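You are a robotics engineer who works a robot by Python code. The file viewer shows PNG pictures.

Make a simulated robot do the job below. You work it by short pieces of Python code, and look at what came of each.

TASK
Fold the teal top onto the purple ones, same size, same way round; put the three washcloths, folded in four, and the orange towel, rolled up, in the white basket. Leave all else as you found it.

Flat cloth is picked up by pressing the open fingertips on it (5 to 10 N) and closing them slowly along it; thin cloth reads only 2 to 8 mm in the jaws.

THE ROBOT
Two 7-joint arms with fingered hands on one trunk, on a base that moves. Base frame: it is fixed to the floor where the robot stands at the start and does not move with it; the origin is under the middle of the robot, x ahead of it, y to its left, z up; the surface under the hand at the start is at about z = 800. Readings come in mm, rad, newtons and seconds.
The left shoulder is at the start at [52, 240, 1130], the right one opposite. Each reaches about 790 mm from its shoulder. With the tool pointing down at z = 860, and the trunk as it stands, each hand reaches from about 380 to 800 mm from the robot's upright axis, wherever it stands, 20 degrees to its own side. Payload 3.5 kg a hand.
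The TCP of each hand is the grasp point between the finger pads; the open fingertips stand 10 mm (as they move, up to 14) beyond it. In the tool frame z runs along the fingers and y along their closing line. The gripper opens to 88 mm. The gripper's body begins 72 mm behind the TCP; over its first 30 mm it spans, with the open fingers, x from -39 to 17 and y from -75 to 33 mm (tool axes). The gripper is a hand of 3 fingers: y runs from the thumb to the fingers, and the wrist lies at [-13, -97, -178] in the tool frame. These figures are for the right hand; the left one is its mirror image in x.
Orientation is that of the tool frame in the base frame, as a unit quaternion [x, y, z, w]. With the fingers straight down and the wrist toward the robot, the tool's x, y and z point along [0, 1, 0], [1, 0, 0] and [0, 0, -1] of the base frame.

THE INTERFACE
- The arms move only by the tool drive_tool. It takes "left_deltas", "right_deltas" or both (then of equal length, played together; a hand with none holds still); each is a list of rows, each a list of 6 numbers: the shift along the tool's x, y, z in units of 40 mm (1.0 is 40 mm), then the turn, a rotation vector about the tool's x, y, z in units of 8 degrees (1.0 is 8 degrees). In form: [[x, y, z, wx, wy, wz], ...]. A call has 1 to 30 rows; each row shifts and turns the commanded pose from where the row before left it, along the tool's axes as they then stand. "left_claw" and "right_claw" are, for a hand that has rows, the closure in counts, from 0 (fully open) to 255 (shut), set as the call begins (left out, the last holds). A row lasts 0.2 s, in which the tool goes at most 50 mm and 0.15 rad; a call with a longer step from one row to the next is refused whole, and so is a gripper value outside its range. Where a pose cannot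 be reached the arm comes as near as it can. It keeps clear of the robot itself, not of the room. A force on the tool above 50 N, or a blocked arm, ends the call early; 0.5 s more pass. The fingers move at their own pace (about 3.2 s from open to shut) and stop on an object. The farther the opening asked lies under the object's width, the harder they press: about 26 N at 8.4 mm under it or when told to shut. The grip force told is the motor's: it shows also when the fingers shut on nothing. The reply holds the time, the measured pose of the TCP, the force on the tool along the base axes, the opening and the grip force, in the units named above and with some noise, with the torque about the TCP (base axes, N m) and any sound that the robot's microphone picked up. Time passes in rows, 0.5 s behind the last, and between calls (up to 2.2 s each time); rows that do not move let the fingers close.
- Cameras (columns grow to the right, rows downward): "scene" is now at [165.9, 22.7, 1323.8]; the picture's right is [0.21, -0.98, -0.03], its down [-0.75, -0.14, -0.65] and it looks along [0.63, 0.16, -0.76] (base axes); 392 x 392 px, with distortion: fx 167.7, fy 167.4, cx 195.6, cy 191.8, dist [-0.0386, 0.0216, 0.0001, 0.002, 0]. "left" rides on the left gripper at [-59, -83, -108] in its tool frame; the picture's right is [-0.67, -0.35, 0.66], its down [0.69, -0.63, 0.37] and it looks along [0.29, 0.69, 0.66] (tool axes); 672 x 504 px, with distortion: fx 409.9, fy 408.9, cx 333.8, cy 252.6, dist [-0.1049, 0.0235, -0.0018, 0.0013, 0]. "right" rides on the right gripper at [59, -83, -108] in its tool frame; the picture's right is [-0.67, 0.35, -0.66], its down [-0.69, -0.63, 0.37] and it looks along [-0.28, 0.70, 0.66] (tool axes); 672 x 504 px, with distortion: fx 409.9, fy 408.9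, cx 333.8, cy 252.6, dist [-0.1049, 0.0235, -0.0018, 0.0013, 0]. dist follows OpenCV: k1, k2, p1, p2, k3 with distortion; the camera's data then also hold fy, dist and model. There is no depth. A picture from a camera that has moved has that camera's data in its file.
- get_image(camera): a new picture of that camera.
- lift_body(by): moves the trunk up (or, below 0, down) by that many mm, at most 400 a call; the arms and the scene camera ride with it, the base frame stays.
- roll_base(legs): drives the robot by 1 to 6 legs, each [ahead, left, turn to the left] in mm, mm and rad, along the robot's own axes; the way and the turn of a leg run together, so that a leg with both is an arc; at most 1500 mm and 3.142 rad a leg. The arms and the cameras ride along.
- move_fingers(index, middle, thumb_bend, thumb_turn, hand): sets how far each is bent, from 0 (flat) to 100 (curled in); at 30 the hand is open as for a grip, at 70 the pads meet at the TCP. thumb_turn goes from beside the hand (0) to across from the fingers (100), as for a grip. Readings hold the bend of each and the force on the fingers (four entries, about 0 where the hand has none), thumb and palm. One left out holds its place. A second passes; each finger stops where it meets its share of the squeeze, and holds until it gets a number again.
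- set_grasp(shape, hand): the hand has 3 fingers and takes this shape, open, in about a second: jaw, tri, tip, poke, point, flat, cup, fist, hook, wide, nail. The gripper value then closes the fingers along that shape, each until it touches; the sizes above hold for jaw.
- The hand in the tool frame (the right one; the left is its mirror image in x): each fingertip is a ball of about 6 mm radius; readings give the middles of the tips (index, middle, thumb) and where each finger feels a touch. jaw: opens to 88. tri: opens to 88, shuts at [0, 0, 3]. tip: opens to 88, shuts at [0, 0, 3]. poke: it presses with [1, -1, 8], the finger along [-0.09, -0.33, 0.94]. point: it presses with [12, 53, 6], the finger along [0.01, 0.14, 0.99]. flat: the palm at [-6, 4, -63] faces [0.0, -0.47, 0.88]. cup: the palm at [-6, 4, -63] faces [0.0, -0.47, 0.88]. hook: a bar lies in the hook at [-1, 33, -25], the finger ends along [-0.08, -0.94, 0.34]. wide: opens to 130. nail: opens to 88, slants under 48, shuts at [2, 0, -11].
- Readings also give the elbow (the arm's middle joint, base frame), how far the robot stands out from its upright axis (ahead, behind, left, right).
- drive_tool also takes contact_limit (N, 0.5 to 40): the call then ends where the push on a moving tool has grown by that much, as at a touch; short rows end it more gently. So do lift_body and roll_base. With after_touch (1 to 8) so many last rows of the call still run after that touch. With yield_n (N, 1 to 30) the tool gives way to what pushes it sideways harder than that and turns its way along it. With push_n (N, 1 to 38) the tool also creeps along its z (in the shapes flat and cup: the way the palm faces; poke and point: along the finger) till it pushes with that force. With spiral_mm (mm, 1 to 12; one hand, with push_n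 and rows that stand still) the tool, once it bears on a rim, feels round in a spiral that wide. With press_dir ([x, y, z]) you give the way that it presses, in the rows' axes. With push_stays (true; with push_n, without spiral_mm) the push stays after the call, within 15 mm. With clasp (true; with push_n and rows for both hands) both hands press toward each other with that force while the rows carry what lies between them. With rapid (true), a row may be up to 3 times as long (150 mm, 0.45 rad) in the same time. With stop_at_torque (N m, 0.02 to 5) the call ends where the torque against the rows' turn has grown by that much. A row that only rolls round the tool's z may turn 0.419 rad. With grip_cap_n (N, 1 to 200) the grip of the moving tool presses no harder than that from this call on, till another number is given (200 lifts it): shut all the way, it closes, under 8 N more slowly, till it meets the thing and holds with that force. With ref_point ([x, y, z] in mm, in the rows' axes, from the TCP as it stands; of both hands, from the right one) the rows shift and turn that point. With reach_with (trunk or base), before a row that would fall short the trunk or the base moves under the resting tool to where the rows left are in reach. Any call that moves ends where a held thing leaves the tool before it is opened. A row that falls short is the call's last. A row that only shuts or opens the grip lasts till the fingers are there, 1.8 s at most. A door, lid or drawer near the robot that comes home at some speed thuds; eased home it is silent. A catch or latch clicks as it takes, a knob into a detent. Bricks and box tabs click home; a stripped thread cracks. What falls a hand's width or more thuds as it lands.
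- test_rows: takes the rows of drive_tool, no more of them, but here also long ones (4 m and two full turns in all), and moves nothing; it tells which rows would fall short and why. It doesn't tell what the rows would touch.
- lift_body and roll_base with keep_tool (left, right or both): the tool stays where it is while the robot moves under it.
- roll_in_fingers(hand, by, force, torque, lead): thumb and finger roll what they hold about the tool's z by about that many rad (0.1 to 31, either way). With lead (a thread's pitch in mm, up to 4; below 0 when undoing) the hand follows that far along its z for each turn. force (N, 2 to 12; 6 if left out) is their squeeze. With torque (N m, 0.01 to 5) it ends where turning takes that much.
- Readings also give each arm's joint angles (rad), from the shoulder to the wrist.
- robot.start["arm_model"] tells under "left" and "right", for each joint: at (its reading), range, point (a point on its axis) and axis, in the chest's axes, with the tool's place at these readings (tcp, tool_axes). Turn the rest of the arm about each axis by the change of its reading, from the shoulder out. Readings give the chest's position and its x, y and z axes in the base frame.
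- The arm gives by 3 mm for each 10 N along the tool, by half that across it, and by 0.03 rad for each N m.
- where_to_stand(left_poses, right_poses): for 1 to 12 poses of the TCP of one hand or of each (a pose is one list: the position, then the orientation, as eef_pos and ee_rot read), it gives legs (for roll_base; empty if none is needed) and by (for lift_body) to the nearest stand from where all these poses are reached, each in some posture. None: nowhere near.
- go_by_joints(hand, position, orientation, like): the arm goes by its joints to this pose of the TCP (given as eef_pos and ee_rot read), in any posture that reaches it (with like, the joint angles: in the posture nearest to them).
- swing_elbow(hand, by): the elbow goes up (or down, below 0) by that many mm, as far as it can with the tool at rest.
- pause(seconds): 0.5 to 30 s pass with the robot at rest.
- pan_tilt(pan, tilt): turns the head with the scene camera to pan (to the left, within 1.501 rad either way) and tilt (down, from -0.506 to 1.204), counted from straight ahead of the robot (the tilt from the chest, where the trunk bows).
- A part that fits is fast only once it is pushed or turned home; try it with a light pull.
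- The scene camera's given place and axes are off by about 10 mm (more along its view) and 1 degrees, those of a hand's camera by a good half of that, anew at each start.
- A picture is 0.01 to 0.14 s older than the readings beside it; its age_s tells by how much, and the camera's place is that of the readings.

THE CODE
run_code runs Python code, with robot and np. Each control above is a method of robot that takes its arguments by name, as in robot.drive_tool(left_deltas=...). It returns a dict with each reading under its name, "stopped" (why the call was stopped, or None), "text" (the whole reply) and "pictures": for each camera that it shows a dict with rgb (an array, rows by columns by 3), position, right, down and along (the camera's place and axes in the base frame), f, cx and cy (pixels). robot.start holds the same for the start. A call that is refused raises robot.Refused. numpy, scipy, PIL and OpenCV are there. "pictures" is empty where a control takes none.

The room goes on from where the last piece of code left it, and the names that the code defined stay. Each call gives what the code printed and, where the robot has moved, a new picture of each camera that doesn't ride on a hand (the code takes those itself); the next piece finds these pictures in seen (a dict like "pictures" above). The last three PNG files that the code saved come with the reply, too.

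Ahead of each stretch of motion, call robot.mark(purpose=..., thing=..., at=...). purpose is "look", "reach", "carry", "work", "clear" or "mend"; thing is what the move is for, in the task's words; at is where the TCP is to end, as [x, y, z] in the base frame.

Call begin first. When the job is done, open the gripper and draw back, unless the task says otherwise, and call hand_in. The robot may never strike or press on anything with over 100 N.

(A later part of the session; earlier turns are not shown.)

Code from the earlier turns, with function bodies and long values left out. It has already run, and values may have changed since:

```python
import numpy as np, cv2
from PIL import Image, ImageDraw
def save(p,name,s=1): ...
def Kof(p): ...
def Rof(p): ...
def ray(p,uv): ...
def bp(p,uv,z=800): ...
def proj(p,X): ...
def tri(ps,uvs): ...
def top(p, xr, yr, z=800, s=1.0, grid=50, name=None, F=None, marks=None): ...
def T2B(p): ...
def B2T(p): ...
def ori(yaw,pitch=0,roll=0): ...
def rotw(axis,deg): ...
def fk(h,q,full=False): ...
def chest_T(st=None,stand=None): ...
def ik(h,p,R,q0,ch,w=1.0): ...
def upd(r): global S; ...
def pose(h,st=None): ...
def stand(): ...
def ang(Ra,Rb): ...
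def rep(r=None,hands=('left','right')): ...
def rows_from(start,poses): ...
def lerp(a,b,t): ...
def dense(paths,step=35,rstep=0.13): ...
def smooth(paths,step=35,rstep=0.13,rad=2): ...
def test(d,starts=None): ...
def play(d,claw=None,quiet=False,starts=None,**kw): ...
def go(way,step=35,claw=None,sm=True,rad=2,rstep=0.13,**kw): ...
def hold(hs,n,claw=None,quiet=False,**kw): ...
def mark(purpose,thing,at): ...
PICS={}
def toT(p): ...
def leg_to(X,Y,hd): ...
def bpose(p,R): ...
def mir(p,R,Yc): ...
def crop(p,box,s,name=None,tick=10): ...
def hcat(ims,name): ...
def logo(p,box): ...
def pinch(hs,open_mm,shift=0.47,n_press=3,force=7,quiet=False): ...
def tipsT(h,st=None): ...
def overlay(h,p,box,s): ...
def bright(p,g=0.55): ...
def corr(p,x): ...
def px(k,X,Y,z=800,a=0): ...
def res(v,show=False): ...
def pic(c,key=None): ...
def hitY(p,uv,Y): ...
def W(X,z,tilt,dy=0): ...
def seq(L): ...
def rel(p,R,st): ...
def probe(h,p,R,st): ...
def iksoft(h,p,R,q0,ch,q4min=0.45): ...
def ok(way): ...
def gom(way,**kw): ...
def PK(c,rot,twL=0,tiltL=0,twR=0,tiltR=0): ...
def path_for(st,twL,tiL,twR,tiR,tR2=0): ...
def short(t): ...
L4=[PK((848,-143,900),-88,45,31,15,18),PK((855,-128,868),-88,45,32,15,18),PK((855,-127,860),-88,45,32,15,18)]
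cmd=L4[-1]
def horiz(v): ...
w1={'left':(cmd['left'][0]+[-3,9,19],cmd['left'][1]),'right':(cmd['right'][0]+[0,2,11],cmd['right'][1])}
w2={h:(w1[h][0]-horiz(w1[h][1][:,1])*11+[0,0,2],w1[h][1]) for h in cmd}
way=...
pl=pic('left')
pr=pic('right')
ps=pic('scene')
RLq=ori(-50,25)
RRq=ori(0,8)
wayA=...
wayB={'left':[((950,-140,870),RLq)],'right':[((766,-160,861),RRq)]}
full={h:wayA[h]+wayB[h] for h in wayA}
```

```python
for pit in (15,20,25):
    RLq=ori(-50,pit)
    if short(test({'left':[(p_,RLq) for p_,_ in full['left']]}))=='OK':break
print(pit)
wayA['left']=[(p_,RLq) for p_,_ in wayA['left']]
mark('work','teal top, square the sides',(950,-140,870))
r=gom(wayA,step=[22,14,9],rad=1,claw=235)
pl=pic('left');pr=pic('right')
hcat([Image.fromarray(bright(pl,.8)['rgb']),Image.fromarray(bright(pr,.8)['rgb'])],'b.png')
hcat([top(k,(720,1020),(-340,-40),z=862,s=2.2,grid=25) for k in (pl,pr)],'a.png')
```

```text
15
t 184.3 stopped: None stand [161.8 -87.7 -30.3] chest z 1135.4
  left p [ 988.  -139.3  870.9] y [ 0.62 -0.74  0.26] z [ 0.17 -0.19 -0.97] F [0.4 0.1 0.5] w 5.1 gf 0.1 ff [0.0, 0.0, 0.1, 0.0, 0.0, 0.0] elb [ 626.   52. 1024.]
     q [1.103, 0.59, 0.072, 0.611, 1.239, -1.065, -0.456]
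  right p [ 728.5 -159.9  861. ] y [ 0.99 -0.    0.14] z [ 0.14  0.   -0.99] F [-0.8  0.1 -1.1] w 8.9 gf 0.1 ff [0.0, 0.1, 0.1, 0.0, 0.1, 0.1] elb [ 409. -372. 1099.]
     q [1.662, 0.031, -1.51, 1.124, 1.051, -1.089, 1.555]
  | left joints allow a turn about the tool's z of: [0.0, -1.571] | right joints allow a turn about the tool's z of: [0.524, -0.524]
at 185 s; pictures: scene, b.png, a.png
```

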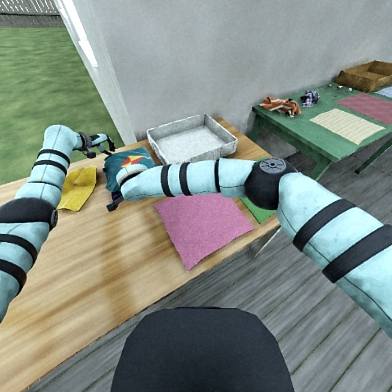

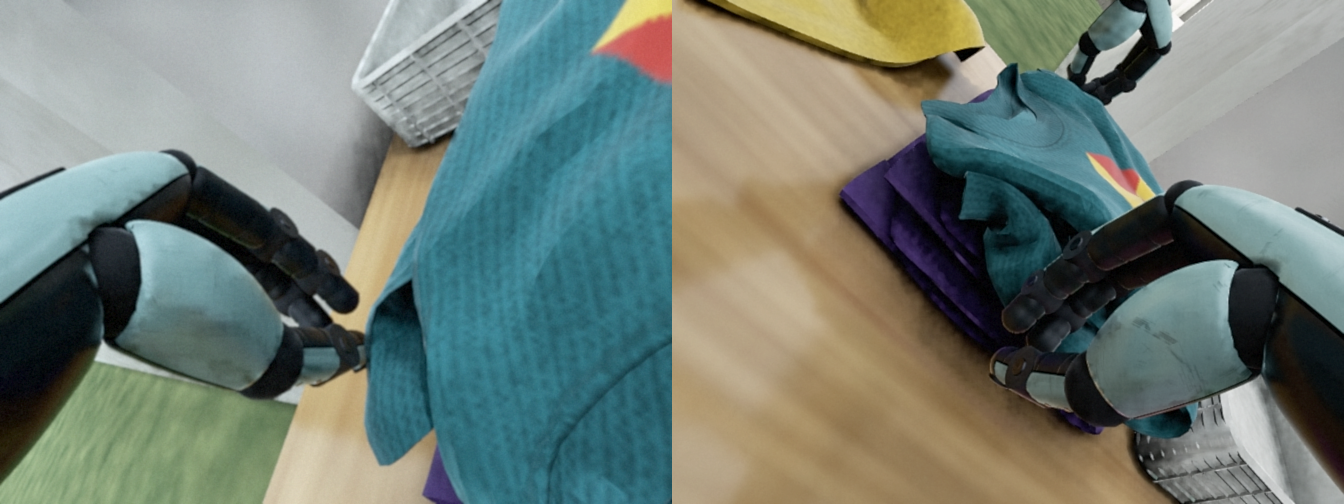

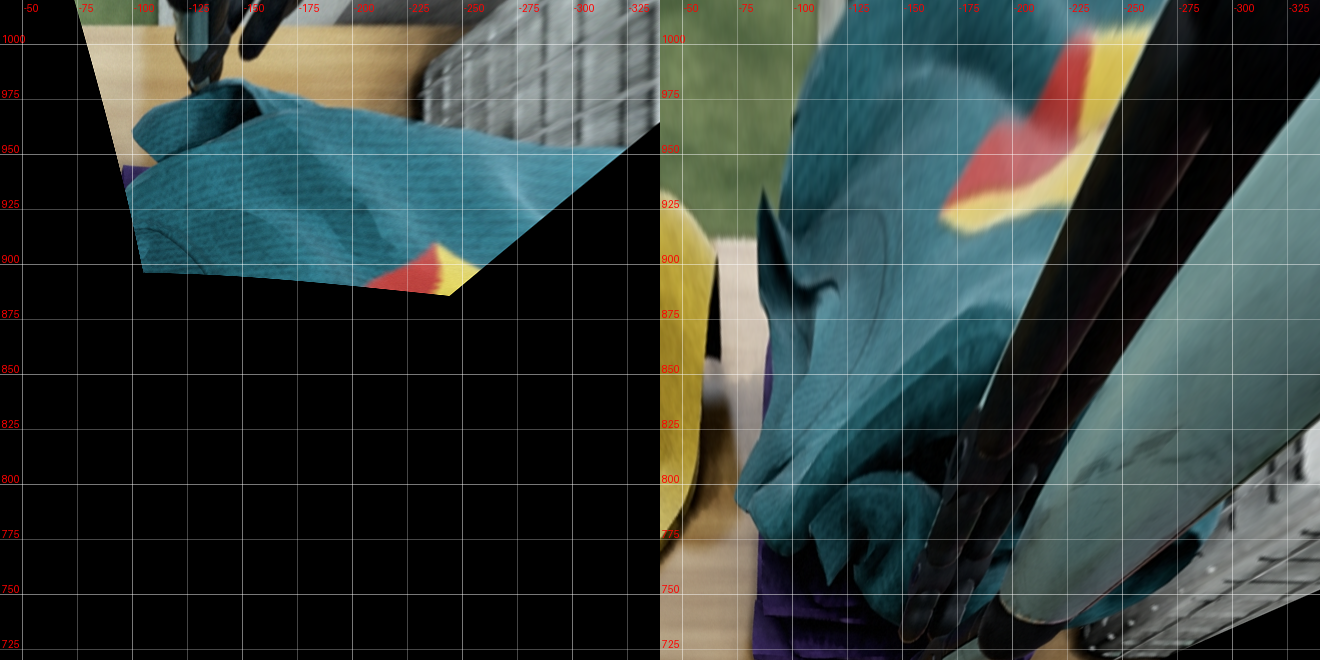

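```python
r=gom({'left':[((946,-138,869),RLq)],'right':[((767,-160,862),RRq)]},step=9,rad=1)
r=gom({'left':[((946,-165,871),RLq)],'right':[((766,-235,864),RRq)]},step=12,rad=1)
mark('clear','teal top',(900,-40,985))
r=gom({'left':[((962,-160,900),RLq),((900,-30,985),ori(-75,12))],'right':[((738,-238,880),RRq),((670,-250,950),ori(5,5))]},step=[14,30],rad=1)
pl=pic('left');pr=pic('right');ps=pic('scene')
hcat([Image.fromarray(bright(pl,.8)['rgb']),Image.fromarray(bright(pr,.8)['rgb'])],'b.png')
hcat([top(k,(720,1020),(-340,-40),z=872,s=1.7,grid=25) for k in (pl,pr,ps)],'a.png')
```

```text
t 187.6 stopped: None stand [161.8 -87.7 -30.3] chest z 1135.5
  left p [ 946.5 -138.3  869.4] y [ 0.62 -0.74  0.26] z [ 0.17 -0.2  -0.97] F [ 0.6  0.1 -0.6] w 5.1 gf 0.1 ff [0.0, 0.1, 0.1, 0.0, 0.0, 0.0] elb [602.  86. 973.]
     q [0.89, 0.588, 0.058, 1.016, 1.206, -1.169, -0.188]
  right p [ 766.7 -159.6  863.5] y [ 0.99 -0.    0.14] z [ 0.14 -0.   -0.99] F [-4.1 -0.7  2.7] w 7.3 gf 0.0 ff [0.1, 0.1, 0.1, 0.0, 0.0, 0.1] elb [ 412. -331. 1093.]
     q [1.674, -0.105, -1.471, 0.796, 1.124, -0.955, 1.307]
  | left joints allow a turn about the tool's z of: [0.524, -1.222] | right joints allow a turn about the tool's z of: [0.175, -0.349]
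t 190.0 stopped: None stand [161.8 -87.7 -30.3] chest z 1135.3
  left p [ 946.3 -165.2  870.6] y [ 0.62 -0.74  0.26] z [ 0.17 -0.2  -0.97] F [ 1.3  1.9 -1. ] w 5.1 gf 0.0 ff [0.0, 0.0, 0.0, 0.0, 0.0, 0.1] elb [604.  69. 978.]
     q [0.935, 0.553, 0.028, 0.983, 1.157, -1.143, -0.162]
  right p [ 766.6 -235.1  862.9] y [ 0.99 -0.    0.14] z [ 0.14  0.   -0.99] F [-0.8  0.8  0.6] w 9.7 gf 0.0 ff [0.0, 0.0, 0.0, 0.0, 0.0, 0.2] elb [ 406. -396. 1099.]
     q [1.639, 0.108, -1.496, 0.967, 1.127, -0.904, 1.264]
  | left joints allow a turn about the tool's z of: [0.524, -1.92] | right joints allow a turn about the tool's z of: [0.698, -0.349]
t 192.8 stopped: None stand [161.8 -87.7 -30.3] chest z 1135.2
  left p [899.5 -30.4 985.1] y [ 0.26 -0.94  0.21] z [ 0.06 -0.2  -0.98] F [ 1.  -0.5 -0.2] w 5.1 gf 0.1 ff [0.0, 0.1, 0.0, 0.0, 0.0, 0.1] elb [ 617.  156. 1023.]
     q [0.892, 0.866, 0.208, 1.134, 1.887, -1.881, -0.243]
  right p [ 670.2 -249.6  950.1] y [0.99 0.09 0.09] z [ 0.09  0.   -1.  ] F [-0.5  1.4 -0.3] w 8.1 gf 0.0 ff [0.1, 0.1, 0.0, 0.0, 0.1, 0.1] elb [ 372. -487. 1170.]
     q [1.765, 0.487, -1.457, 1.628, 1.292, -1.161, 1.456]
  | left joints allow a turn about the tool's z of: [0.698, -3.142] | right joints allow a turn about the tool's z of: [1.396, -1.745]
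at 193 s; pictures: scene, b.png, a.png
```

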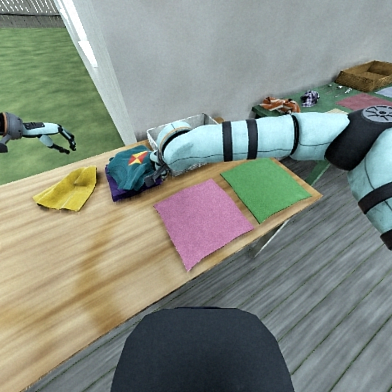

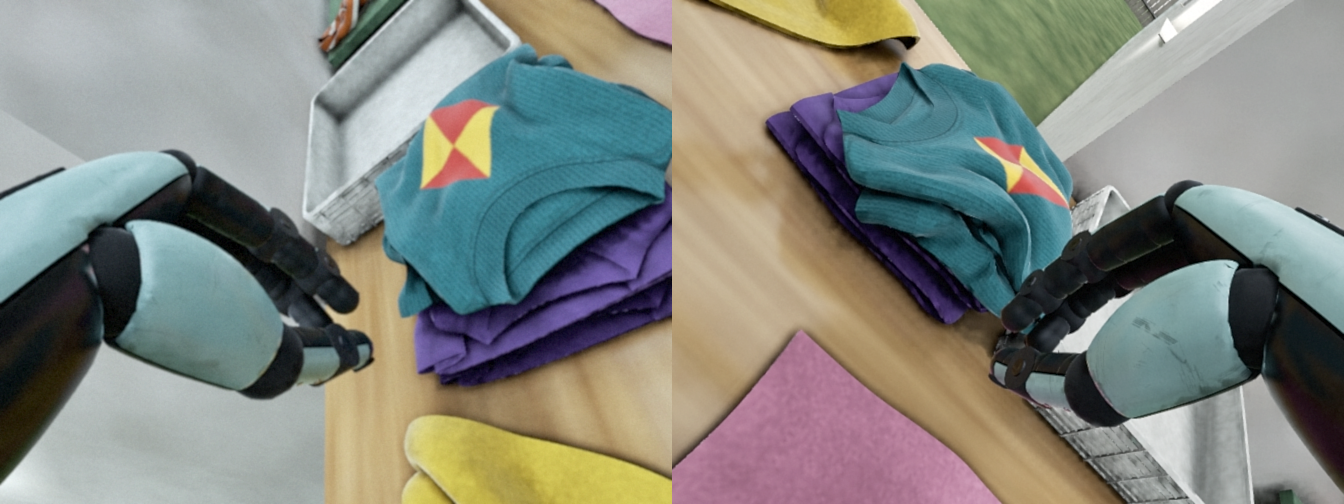

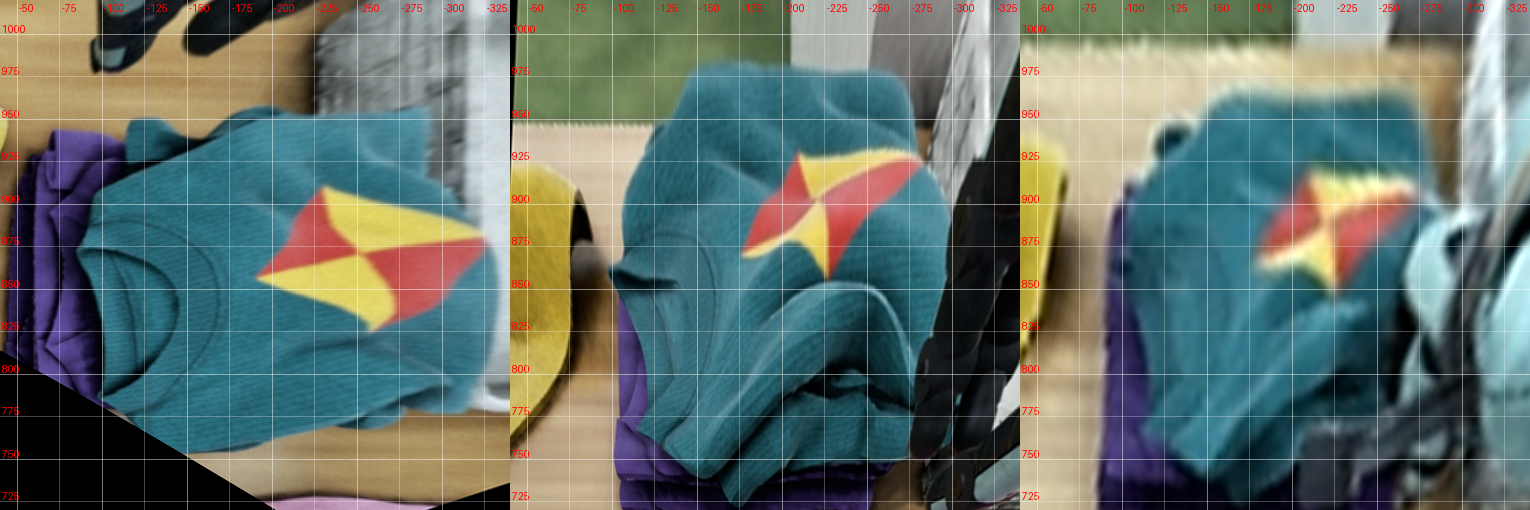

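```python
PICS['tl2']=pl;PICS['tr2']=pr;PICS['ts2']=ps
print('logo',tri([pl,pr],[(456,146),(1025-672,170)]))
print('logo tips',tri([pl,pr],[(490,178),(975-672,138)]),tri([pl,pr],[(428,117),(1067-672,207)]))
print('near neck',tri([pl,pr],[(664,202),(837-672,110)]))
print('far neck',tri([pl,pr],[(517,304),(903-672,63)]))
crop(bright(pl,.7),(360,20,672,400),2.8,'a.png',tick=20)
crop(bright(pr,.7),(80,40,420,340),3.3,'b.png',tick=20)
```

```text
logo (array([ 864.56250033, -221.84660072,  891.07423404]), [1.205761458860424, 1.2057614588605876])
logo tips (array([ 854.36194571, -177.97610746,  881.2292359 ]), [0.41507434357852896, 0.41507434357871026]) (array([ 872.74194029, -268.9712279 ,  898.00725019]), [1.2897777576296987, 1.2897777576298735])
near neck (array([ 783.77391475, -108.23954321,  856.9272053 ]), [0.03935827146312752, 0.0393582714630898])
far neck (array([875.80617202, -92.6267772 , 861.39048572]), [1.0947872539374788, 1.0947872539373609])
at 193 s; pictures: a.png, b.png
```

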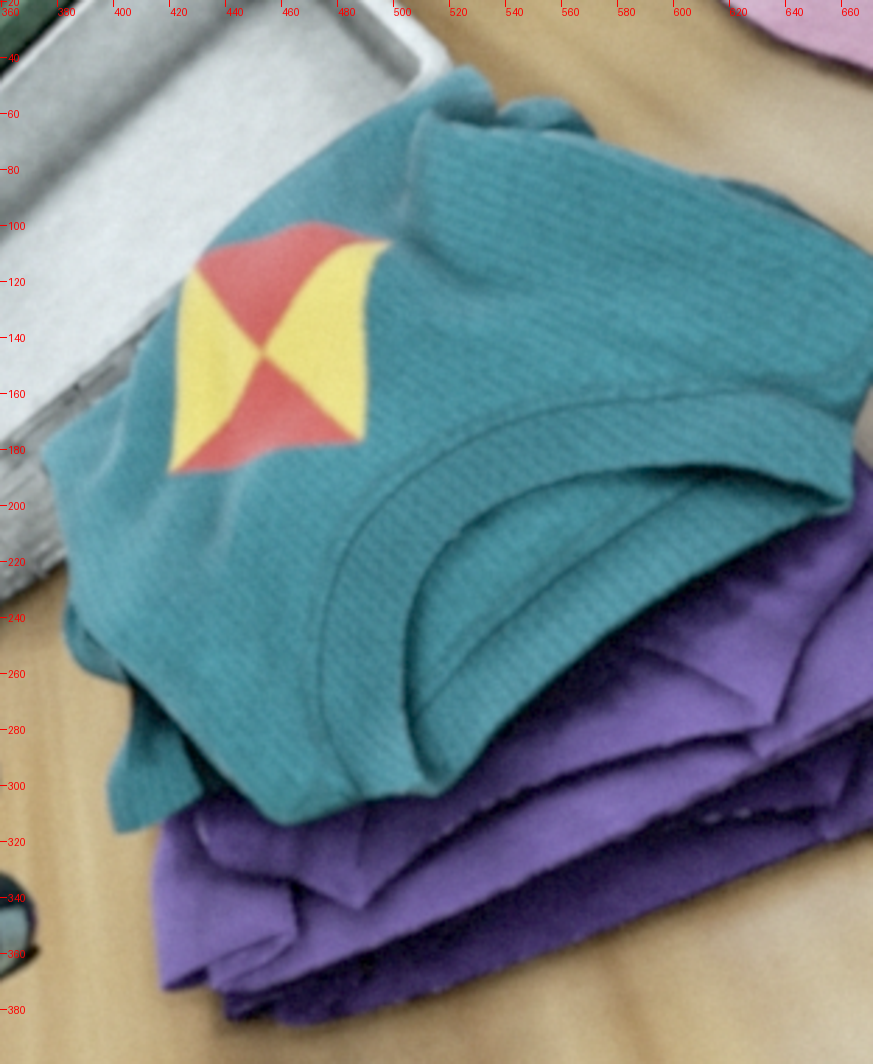

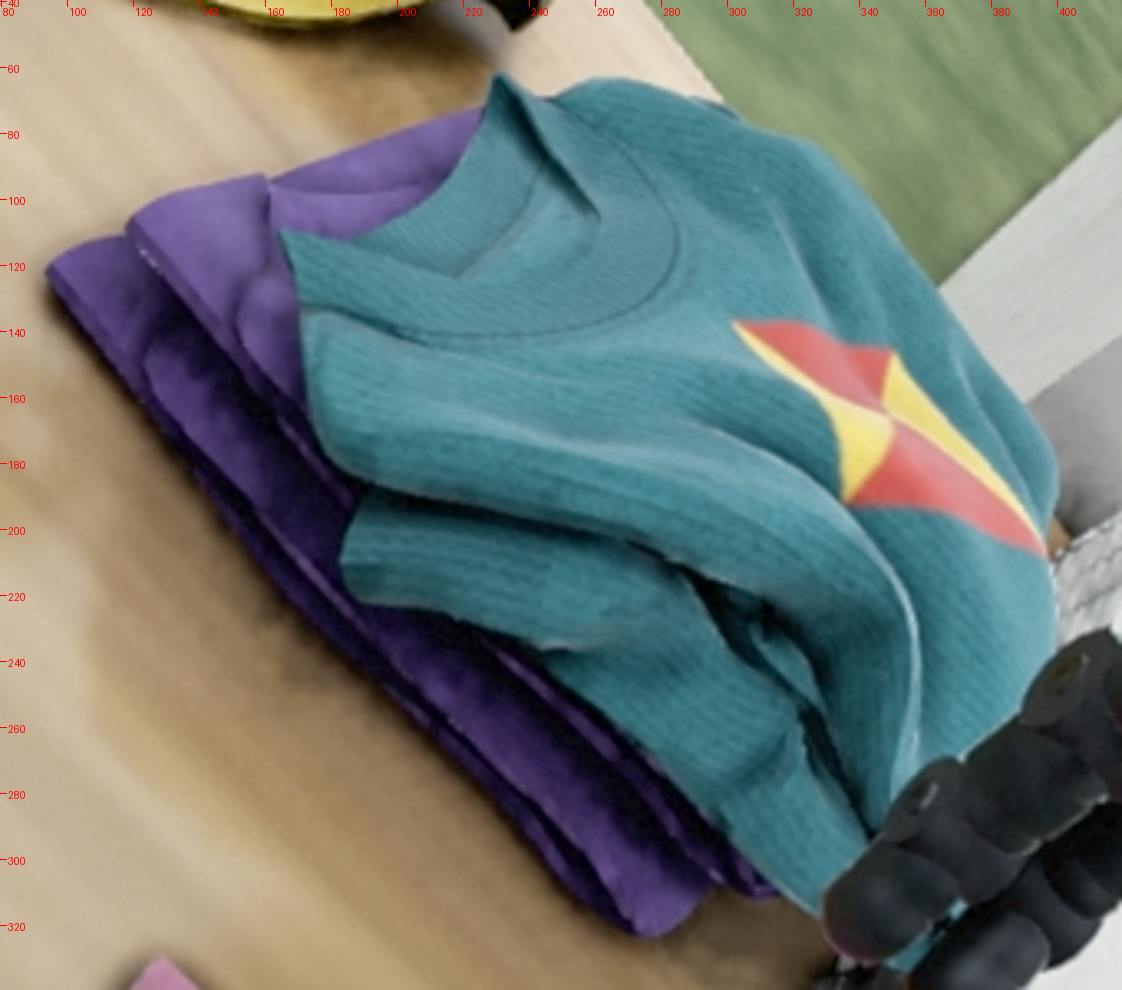

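```python
Ra=ori(22,16);Rb=ori(10,18)
way={'right':[((745,-195,915),Ra),((760,-182,890),Ra),((761,-182,869),Ra)]}
rest=[((768,-180,865),Ra),((780,-152,874),ori(16,17)),((793,-123,872),Rb)]
print(short(test({'right':way['right']+rest})))
mark('mend','teal top, near corner',(793,-123,872))
r=gom(way,step=[22,14,9],rad=1,claw=95)
pl=pic('left');pr=pic('right')
hcat([Image.fromarray(bright(pl,.8)['rgb']),Image.fromarray(bright(pr,.8)['rgb'])],'b.png')
```

```text
OK
t 195.4 stopped: None stand [161.8 -87.7 -30.3] chest z 1134.2
  right p [ 761.7 -182.7  868.8] y [0.89 0.36 0.27] z [ 0.25  0.1  -0.96] F [-0.6 -0.1 -0.2] w 56.7 gf 0.1 ff [0.0, 0.1, 0.0, 0.0, 0.1, 0.0] elb [ 402. -405. 1087.]
     q [1.599, 0.134, -1.475, 1.04, 1.086, -0.576, 0.855]
  | right joints allow a turn about the tool's z of: [1.047, 0.0]
at 196 s; pictures: scene, b.png
```

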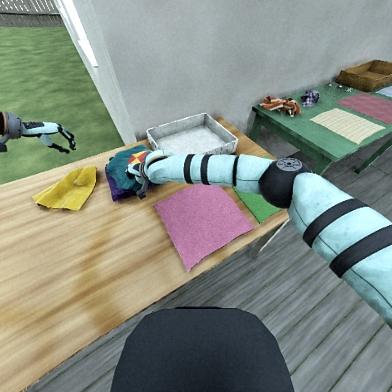

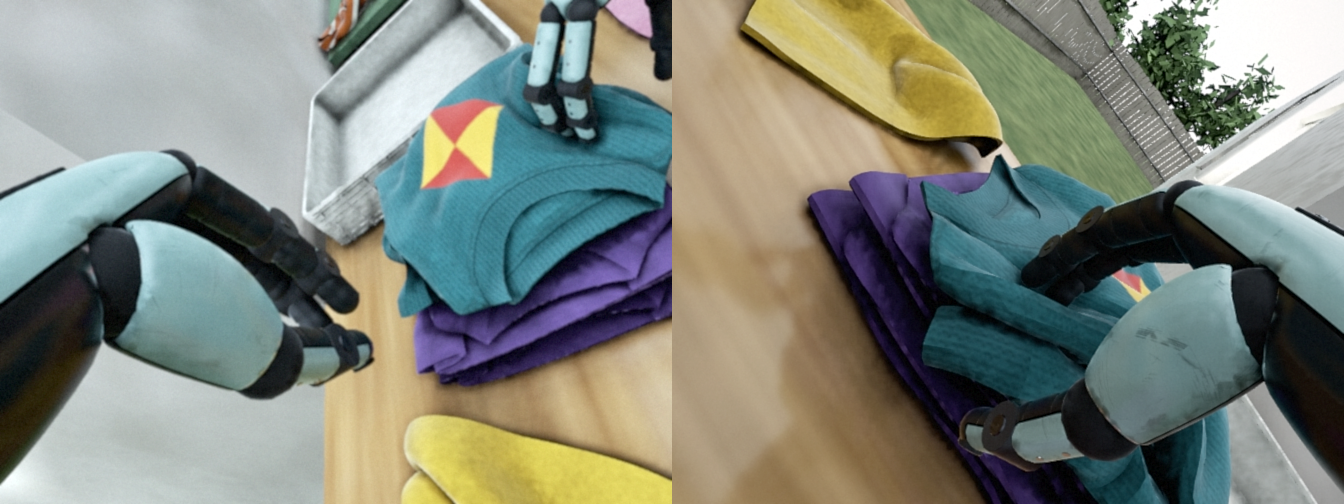

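```python
s0=(np.array([761,-182,869.]),Ra);s1=(np.array([768,-180,865.]),Ra)
r=play({'right':[lerp(s0,s1,min(1,(i+1)/9)) for i in range(12)]},claw=255,starts={'right':s0})
r=play(smooth({'right':[s1,(np.array([778,-156,874.]),ori(17,17)),(np.array([792,-125,872.]),Rb)]},11,0.13,1),starts={'right':s1})
pl=pic('left');pr=pic('right')
hcat([Image.fromarray(bright(pl,.8)['rgb']),Image.fromarray(bright(pr,.8)['rgb'])],'b.png')
hcat([top(k,(720,1020),(-340,-40),z=872,s=1.7,grid=25) for k in (pl,pr,pic('scene'))],'a.png')
```

```text
t 200.6 stopped: None stand [161.8 -87.7 -30.3] chest z 1134.2
  right p [ 767.8 -181.1  866.6] y [0.89 0.36 0.27] z [ 0.25  0.1  -0.96] F [-4.1  0.   2.3] w 0.0 gf 26.1 ff [0.0, 0.0, 0.1, 0.0, 0.1, 0.0] elb [ 403. -396. 1086.]
     q [1.602, 0.101, -1.482, 0.976, 1.126, -0.552, 0.799]
  | right joints allow a turn about the tool's z of: [1.047, 0.0]
t 202.8 stopped: None stand [161.8 -87.7 -30.3] chest z 1134.2
  right p [ 792.8 -125.4  872.1] y [0.94 0.17 0.31] z [ 0.3   0.05 -0.95] F [-0.4 -2.2  0.4] w 0.0 gf 26.3 ff [0.0, 0.0, 0.1, 0.0, 0.1, 0.1] elb [ 409. -312. 1078.]
     q [1.634, -0.178, -1.414, 0.686, 0.897, -0.696, 1.138]
  | right joints allow a turn about the tool's z of: [0.0, -0.175]
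at 204 s; pictures: scene, b.png, a.png
```

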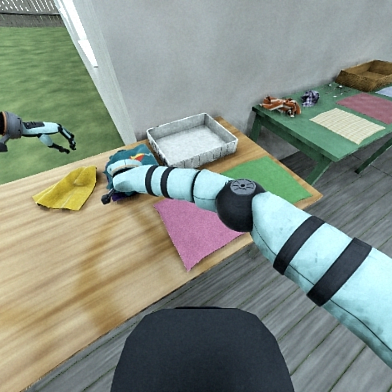

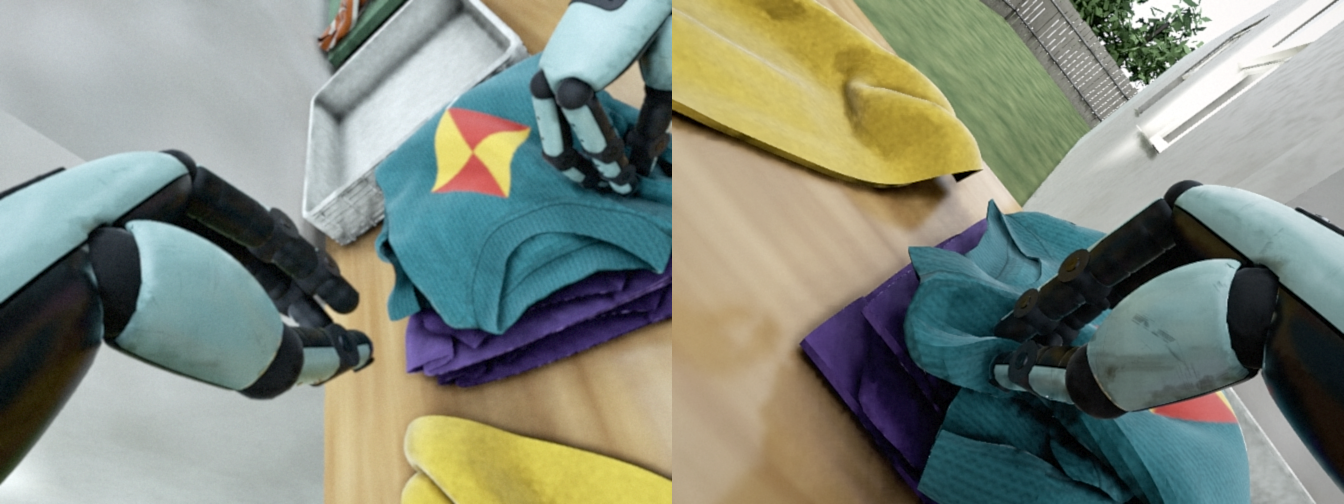

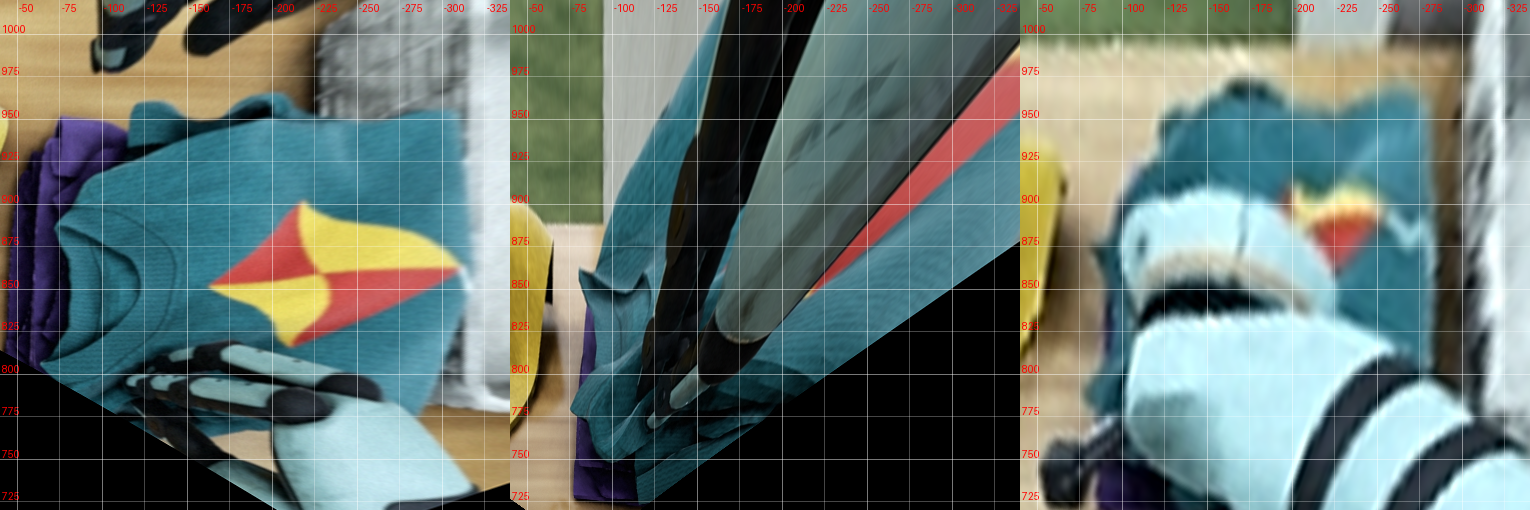

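```python
mark('clear','teal top',(670,-230,950))
s2=(np.array([792,-125,872.]),Rb);s3=(s2[0]-horiz(Rb[:,1])*6+[0,0,3],Rb)
play({'right':[lerp(s2,s3,min(1,t/4)) for t in range(1,5)]},starts={'right':s2},claw=185,quiet=True)
r=gom({'right':[(s3[0]+[-10,-3,40],Rb),((665,-235,950),ori(5,5))]},step=[14,30],rad=1)
pl=pic('left');pr=pic('right');ps=pic('scene')
hcat([Image.fromarray(bright(pl,.8)['rgb']),Image.fromarray(bright(pr,.8)['rgb'])],'b.png')
hcat([top(k,(720,1020),(-340,-40),z=872,s=1.7,grid=25) for k in (pl,pr,ps)],'a.png')
crop(bright(pr,.7),(80,20,420,340),3.2,'c.png',tick=20)
```

```text
t 209.5 stopped: None stand [161.8 -87.7 -30.3] chest z 1135.6
  right p [ 665.2 -235.1  949.4] y [0.99 0.08 0.08] z [ 0.08  0.01 -1.  ] F [-0.2  0.2 -1. ] w 23.5 gf 0.1 ff [0.0, 0.1, 0.0, 0.0, 0.0, 0.0] elb [ 375. -480. 1168.]
     q [1.763, 0.461, -1.45, 1.642, 1.283, -1.19, 1.504]
  | right joints allow a turn about the tool's z of: [1.396, -1.92]
at 210 s; pictures: scene, b.png, a.png, c.png
```

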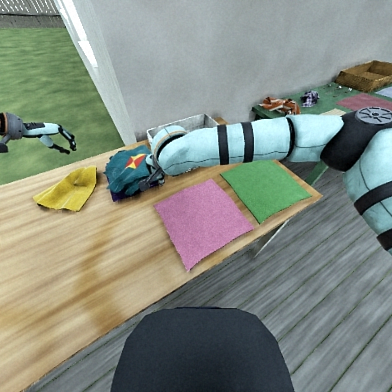

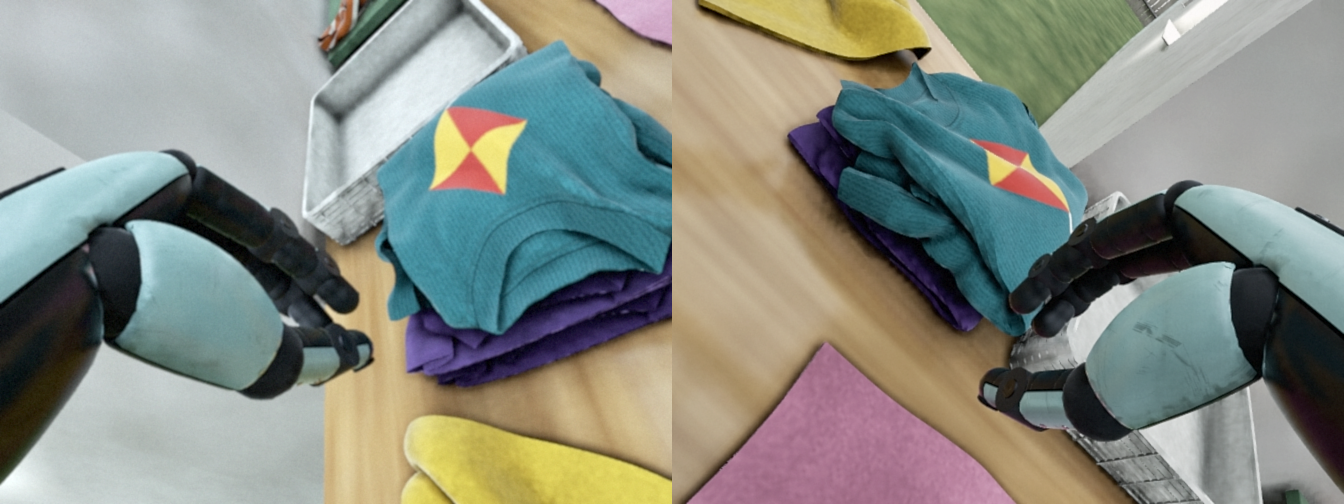

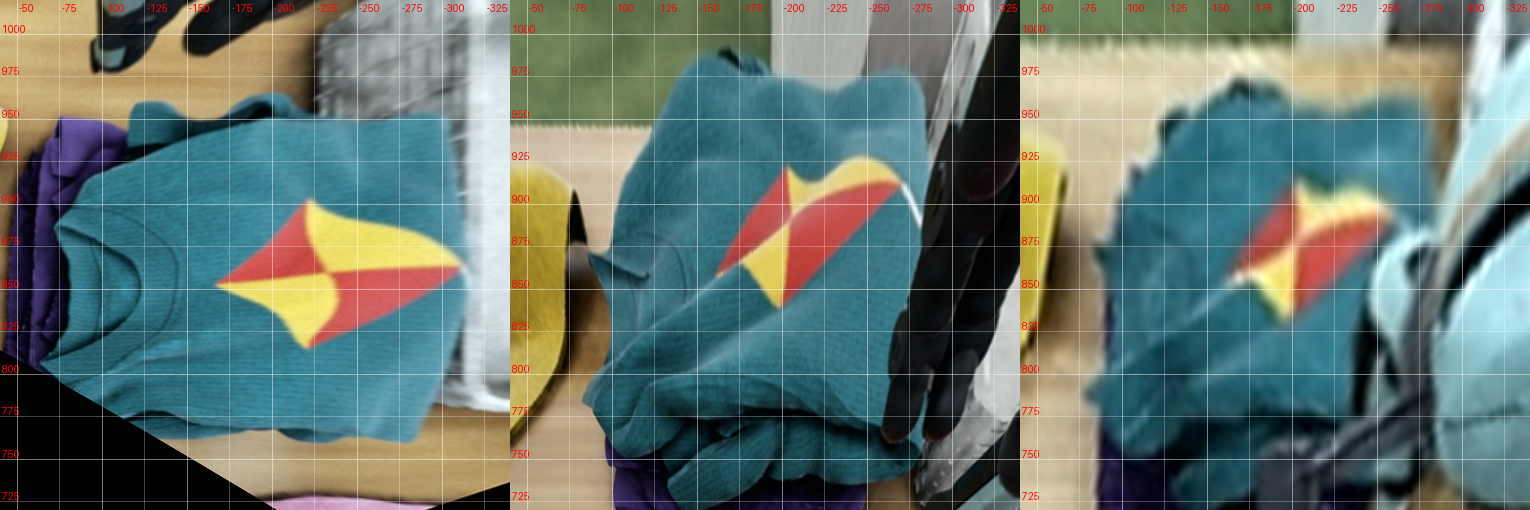

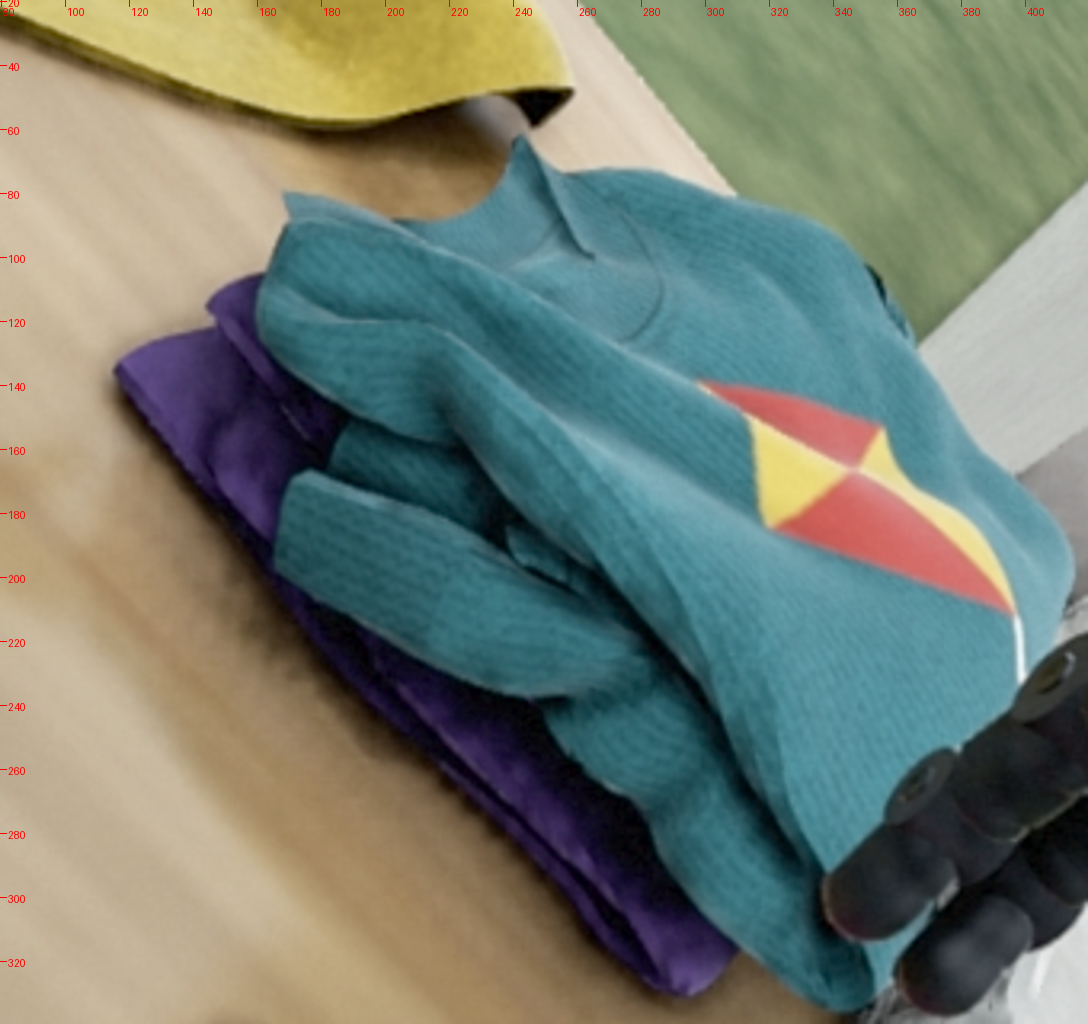

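```python
p=PICS['st']
print('green table',bp(p,[(255,108),(341,160),(391,135)],750).round(0).tolist())
top(p,(380,780),(-820,-150),z=804,s=2,name='a.png',grid=25)
mark('reach','pink washcloth',(668,-220,830))
r=upd(robot.roll_base(legs=[leg_to(30,-330,0)]));rep(r)
ps=pic('scene');top(ps,(380,1120),(-820,-50),z=804,s=1.5,name='b.png',grid=50)
```

```text
green table [[1138.0, -1138.0, 750.0], [499.0, -1131.0, 750.0], [483.0, -1584.0, 750.0]]
t 211.9 stopped: None stand [  32.6 -329.1    0.6] chest z 1135.6
  left p [640.4  89.9 985.9] y [ 0.7  -0.69  0.21] z [ 0.15 -0.14 -0.98] F [-0.3  0.9  0.4] w 5.1 gf 0.0 ff [0.0, 0.0, 0.0, 0.0, 0.1, 0.0] elb [ 302.  109. 1023.]
     q [0.892, 0.866, 0.208, 1.133, 1.885, -1.88, -0.243]
  right p [ 540.8 -205.4  950.7] y [0.81 0.57 0.09] z [ 0.07  0.05 -1.  ] F [-1.1  0.4 -1. ] w 23.5 gf 0.0 ff [0.1, 0.1, 0.0, 0.1, 0.0, 0.0] elb [ 414. -562. 1169.]
     q [1.765, 0.464, -1.449, 1.646, 1.283, -1.192, 1.506]
at 212 s; pictures: scene, a.png, b.png
```

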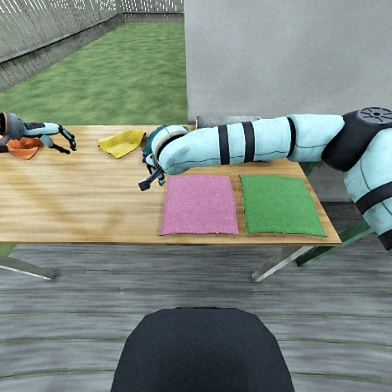

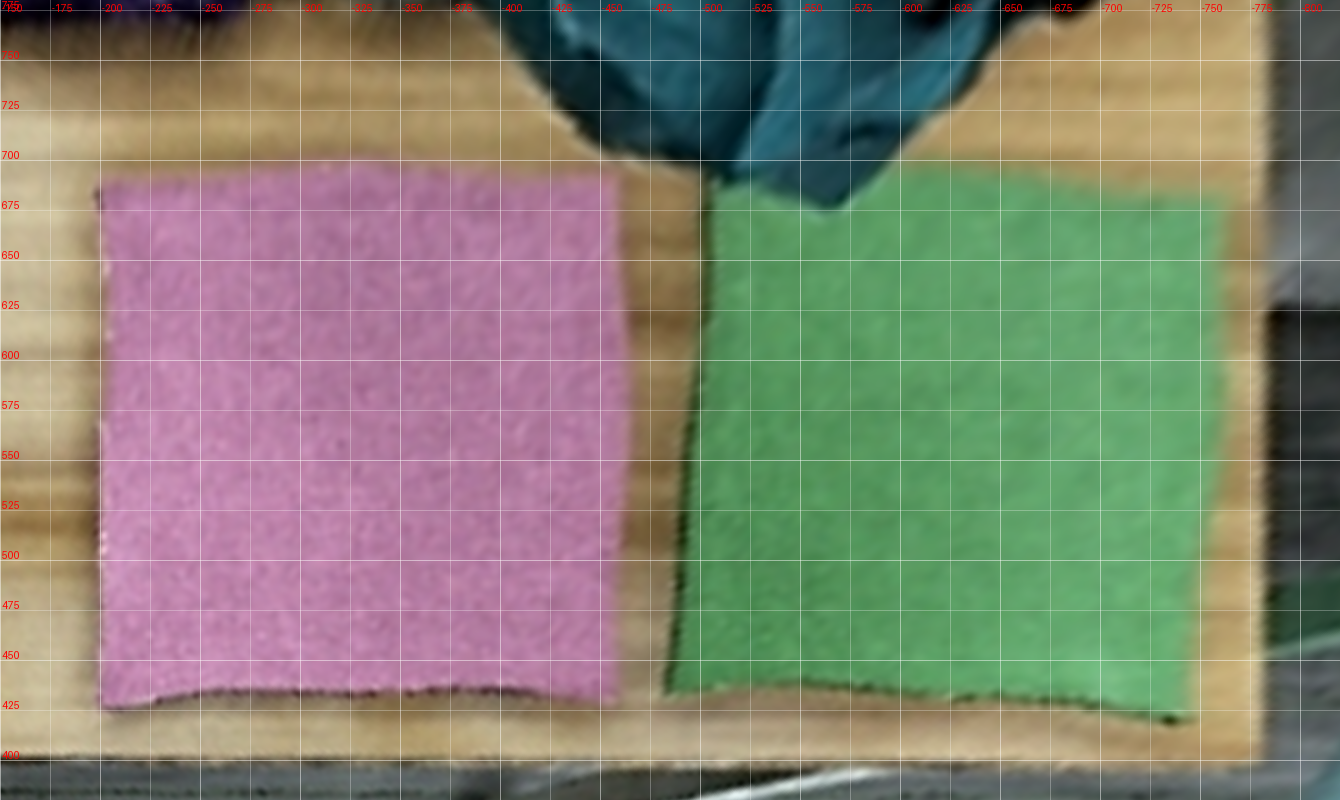

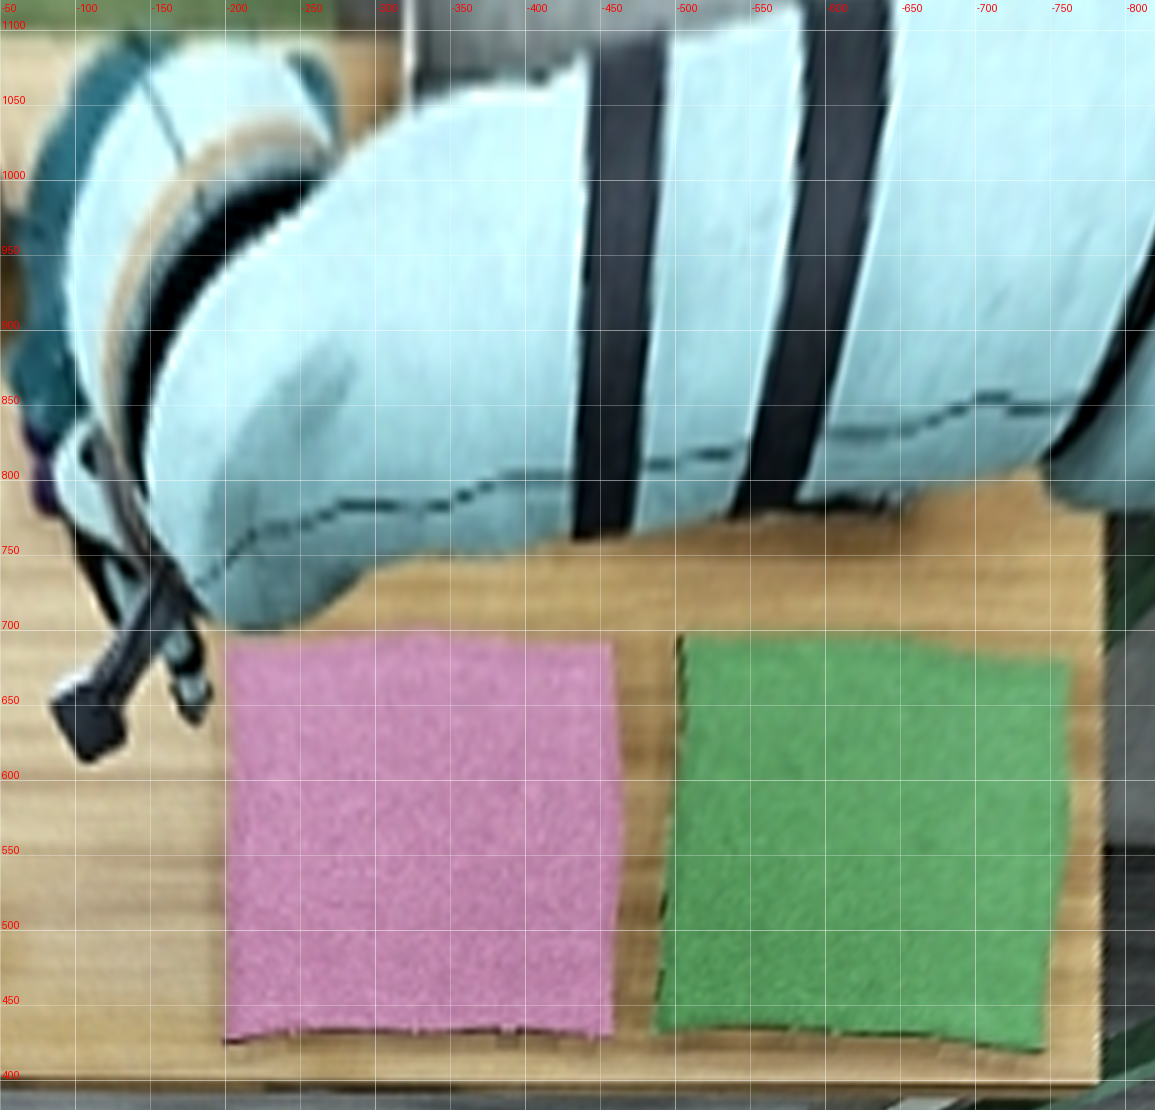

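```python
def fold_path(EL,ER,yaw,NL,NR,dist=50,endpitch=45):
    """EL/ER: far-edge points in line with each hand, NL/NR near-edge points; returns poses for both hands"""
    out={}
    for h,E,N in (('left',EL,NL),('right',ER,NR)):
        E=np.array(E,float);N=np.array(N,float);L=np.linalg.norm(E-N);u=(E-N)/L;m=(E+N)/2;l=L/2-dist
        pts=[(l+3,830,3),(0.56*l,866,14),(0,878,27),(-0.55*l,860,38),(-l+8,826,endpitch)]
        out[h]=[(np.r_[m+u*a,z],ori(yaw,pt)) for a,z,pt in pts]
    return out
GL=np.array([661,-224,0.]);GR=np.array([662,-434,0.])
app={'left':[(GL+[-8,30,885],ori(-10,3)),(GL+[0,0,840],ori(0)),(GL+[0,0,815],ori(0))],'right':[(GR+[-25,40,890],ori(8,1)),(GR+[0,0,840],ori(0)),(GR+[0,0,815],ori(0))]}
fp=fold_path((690,-224),(691,-434),0,(429,-224),(431,-434))
t=test({h:app[h]+fp[h] for h in app});print(short(t))
mark('reach','pink washcloth, far corners',GL+[0,0,812])
r=gom(app,step=[40,25,12],rad=1,claw=168)
pl=pic('left');pr=pic('right')
hcat([Image.fromarray(pl['rgb']),Image.fromarray(pr['rgb'])],'b.png')
hcat([top(pl,(560,760),(-330,-150),z=805,s=3.5,grid=25,marks=tipsT('left')),top(pr,(560,760),(-510,-330),z=805,s=3.5,grid=25,marks=tipsT('right'))],'a.png')
```

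```text
OK
t 215.8 stopped: None stand [  32.6 -329.1    0.6] chest z 1136.2
  left p [ 661.4 -223.5  814.1] y [ 1.   -0.01 -0.  ] z [-0.  0. -1.] F [0.1 0.1 3.5] w 28.4 gf 0.2 ff [0.1, 0.0, 0.1, 0.1, 0.1, 0.0] elb [322. -65. 927.]
     q [0.876, 0.243, -0.389, 1.36, 0.648, -1.613, 1.052]
  right p [ 662.8 -433.   814.7] y [1. 0. 0.] z [ 0.  0. -1.] F [-0.8  1.4 -0.4] w 28.1 gf 0.0 ff [0.1, 0.1, 0.0, 0.1, 0.0, 0.0] elb [ 397. -655. 1101.]
     q [1.475, 0.695, -1.557, 1.386, 1.131, -1.098, 1.653]
  | left joints allow a turn about the tool's z of: [1.571, -1.396] | right joints allow a turn about the tool's z of: [1.396, -0.524]
at 216 s; pictures: scene, b.png, a.png
```

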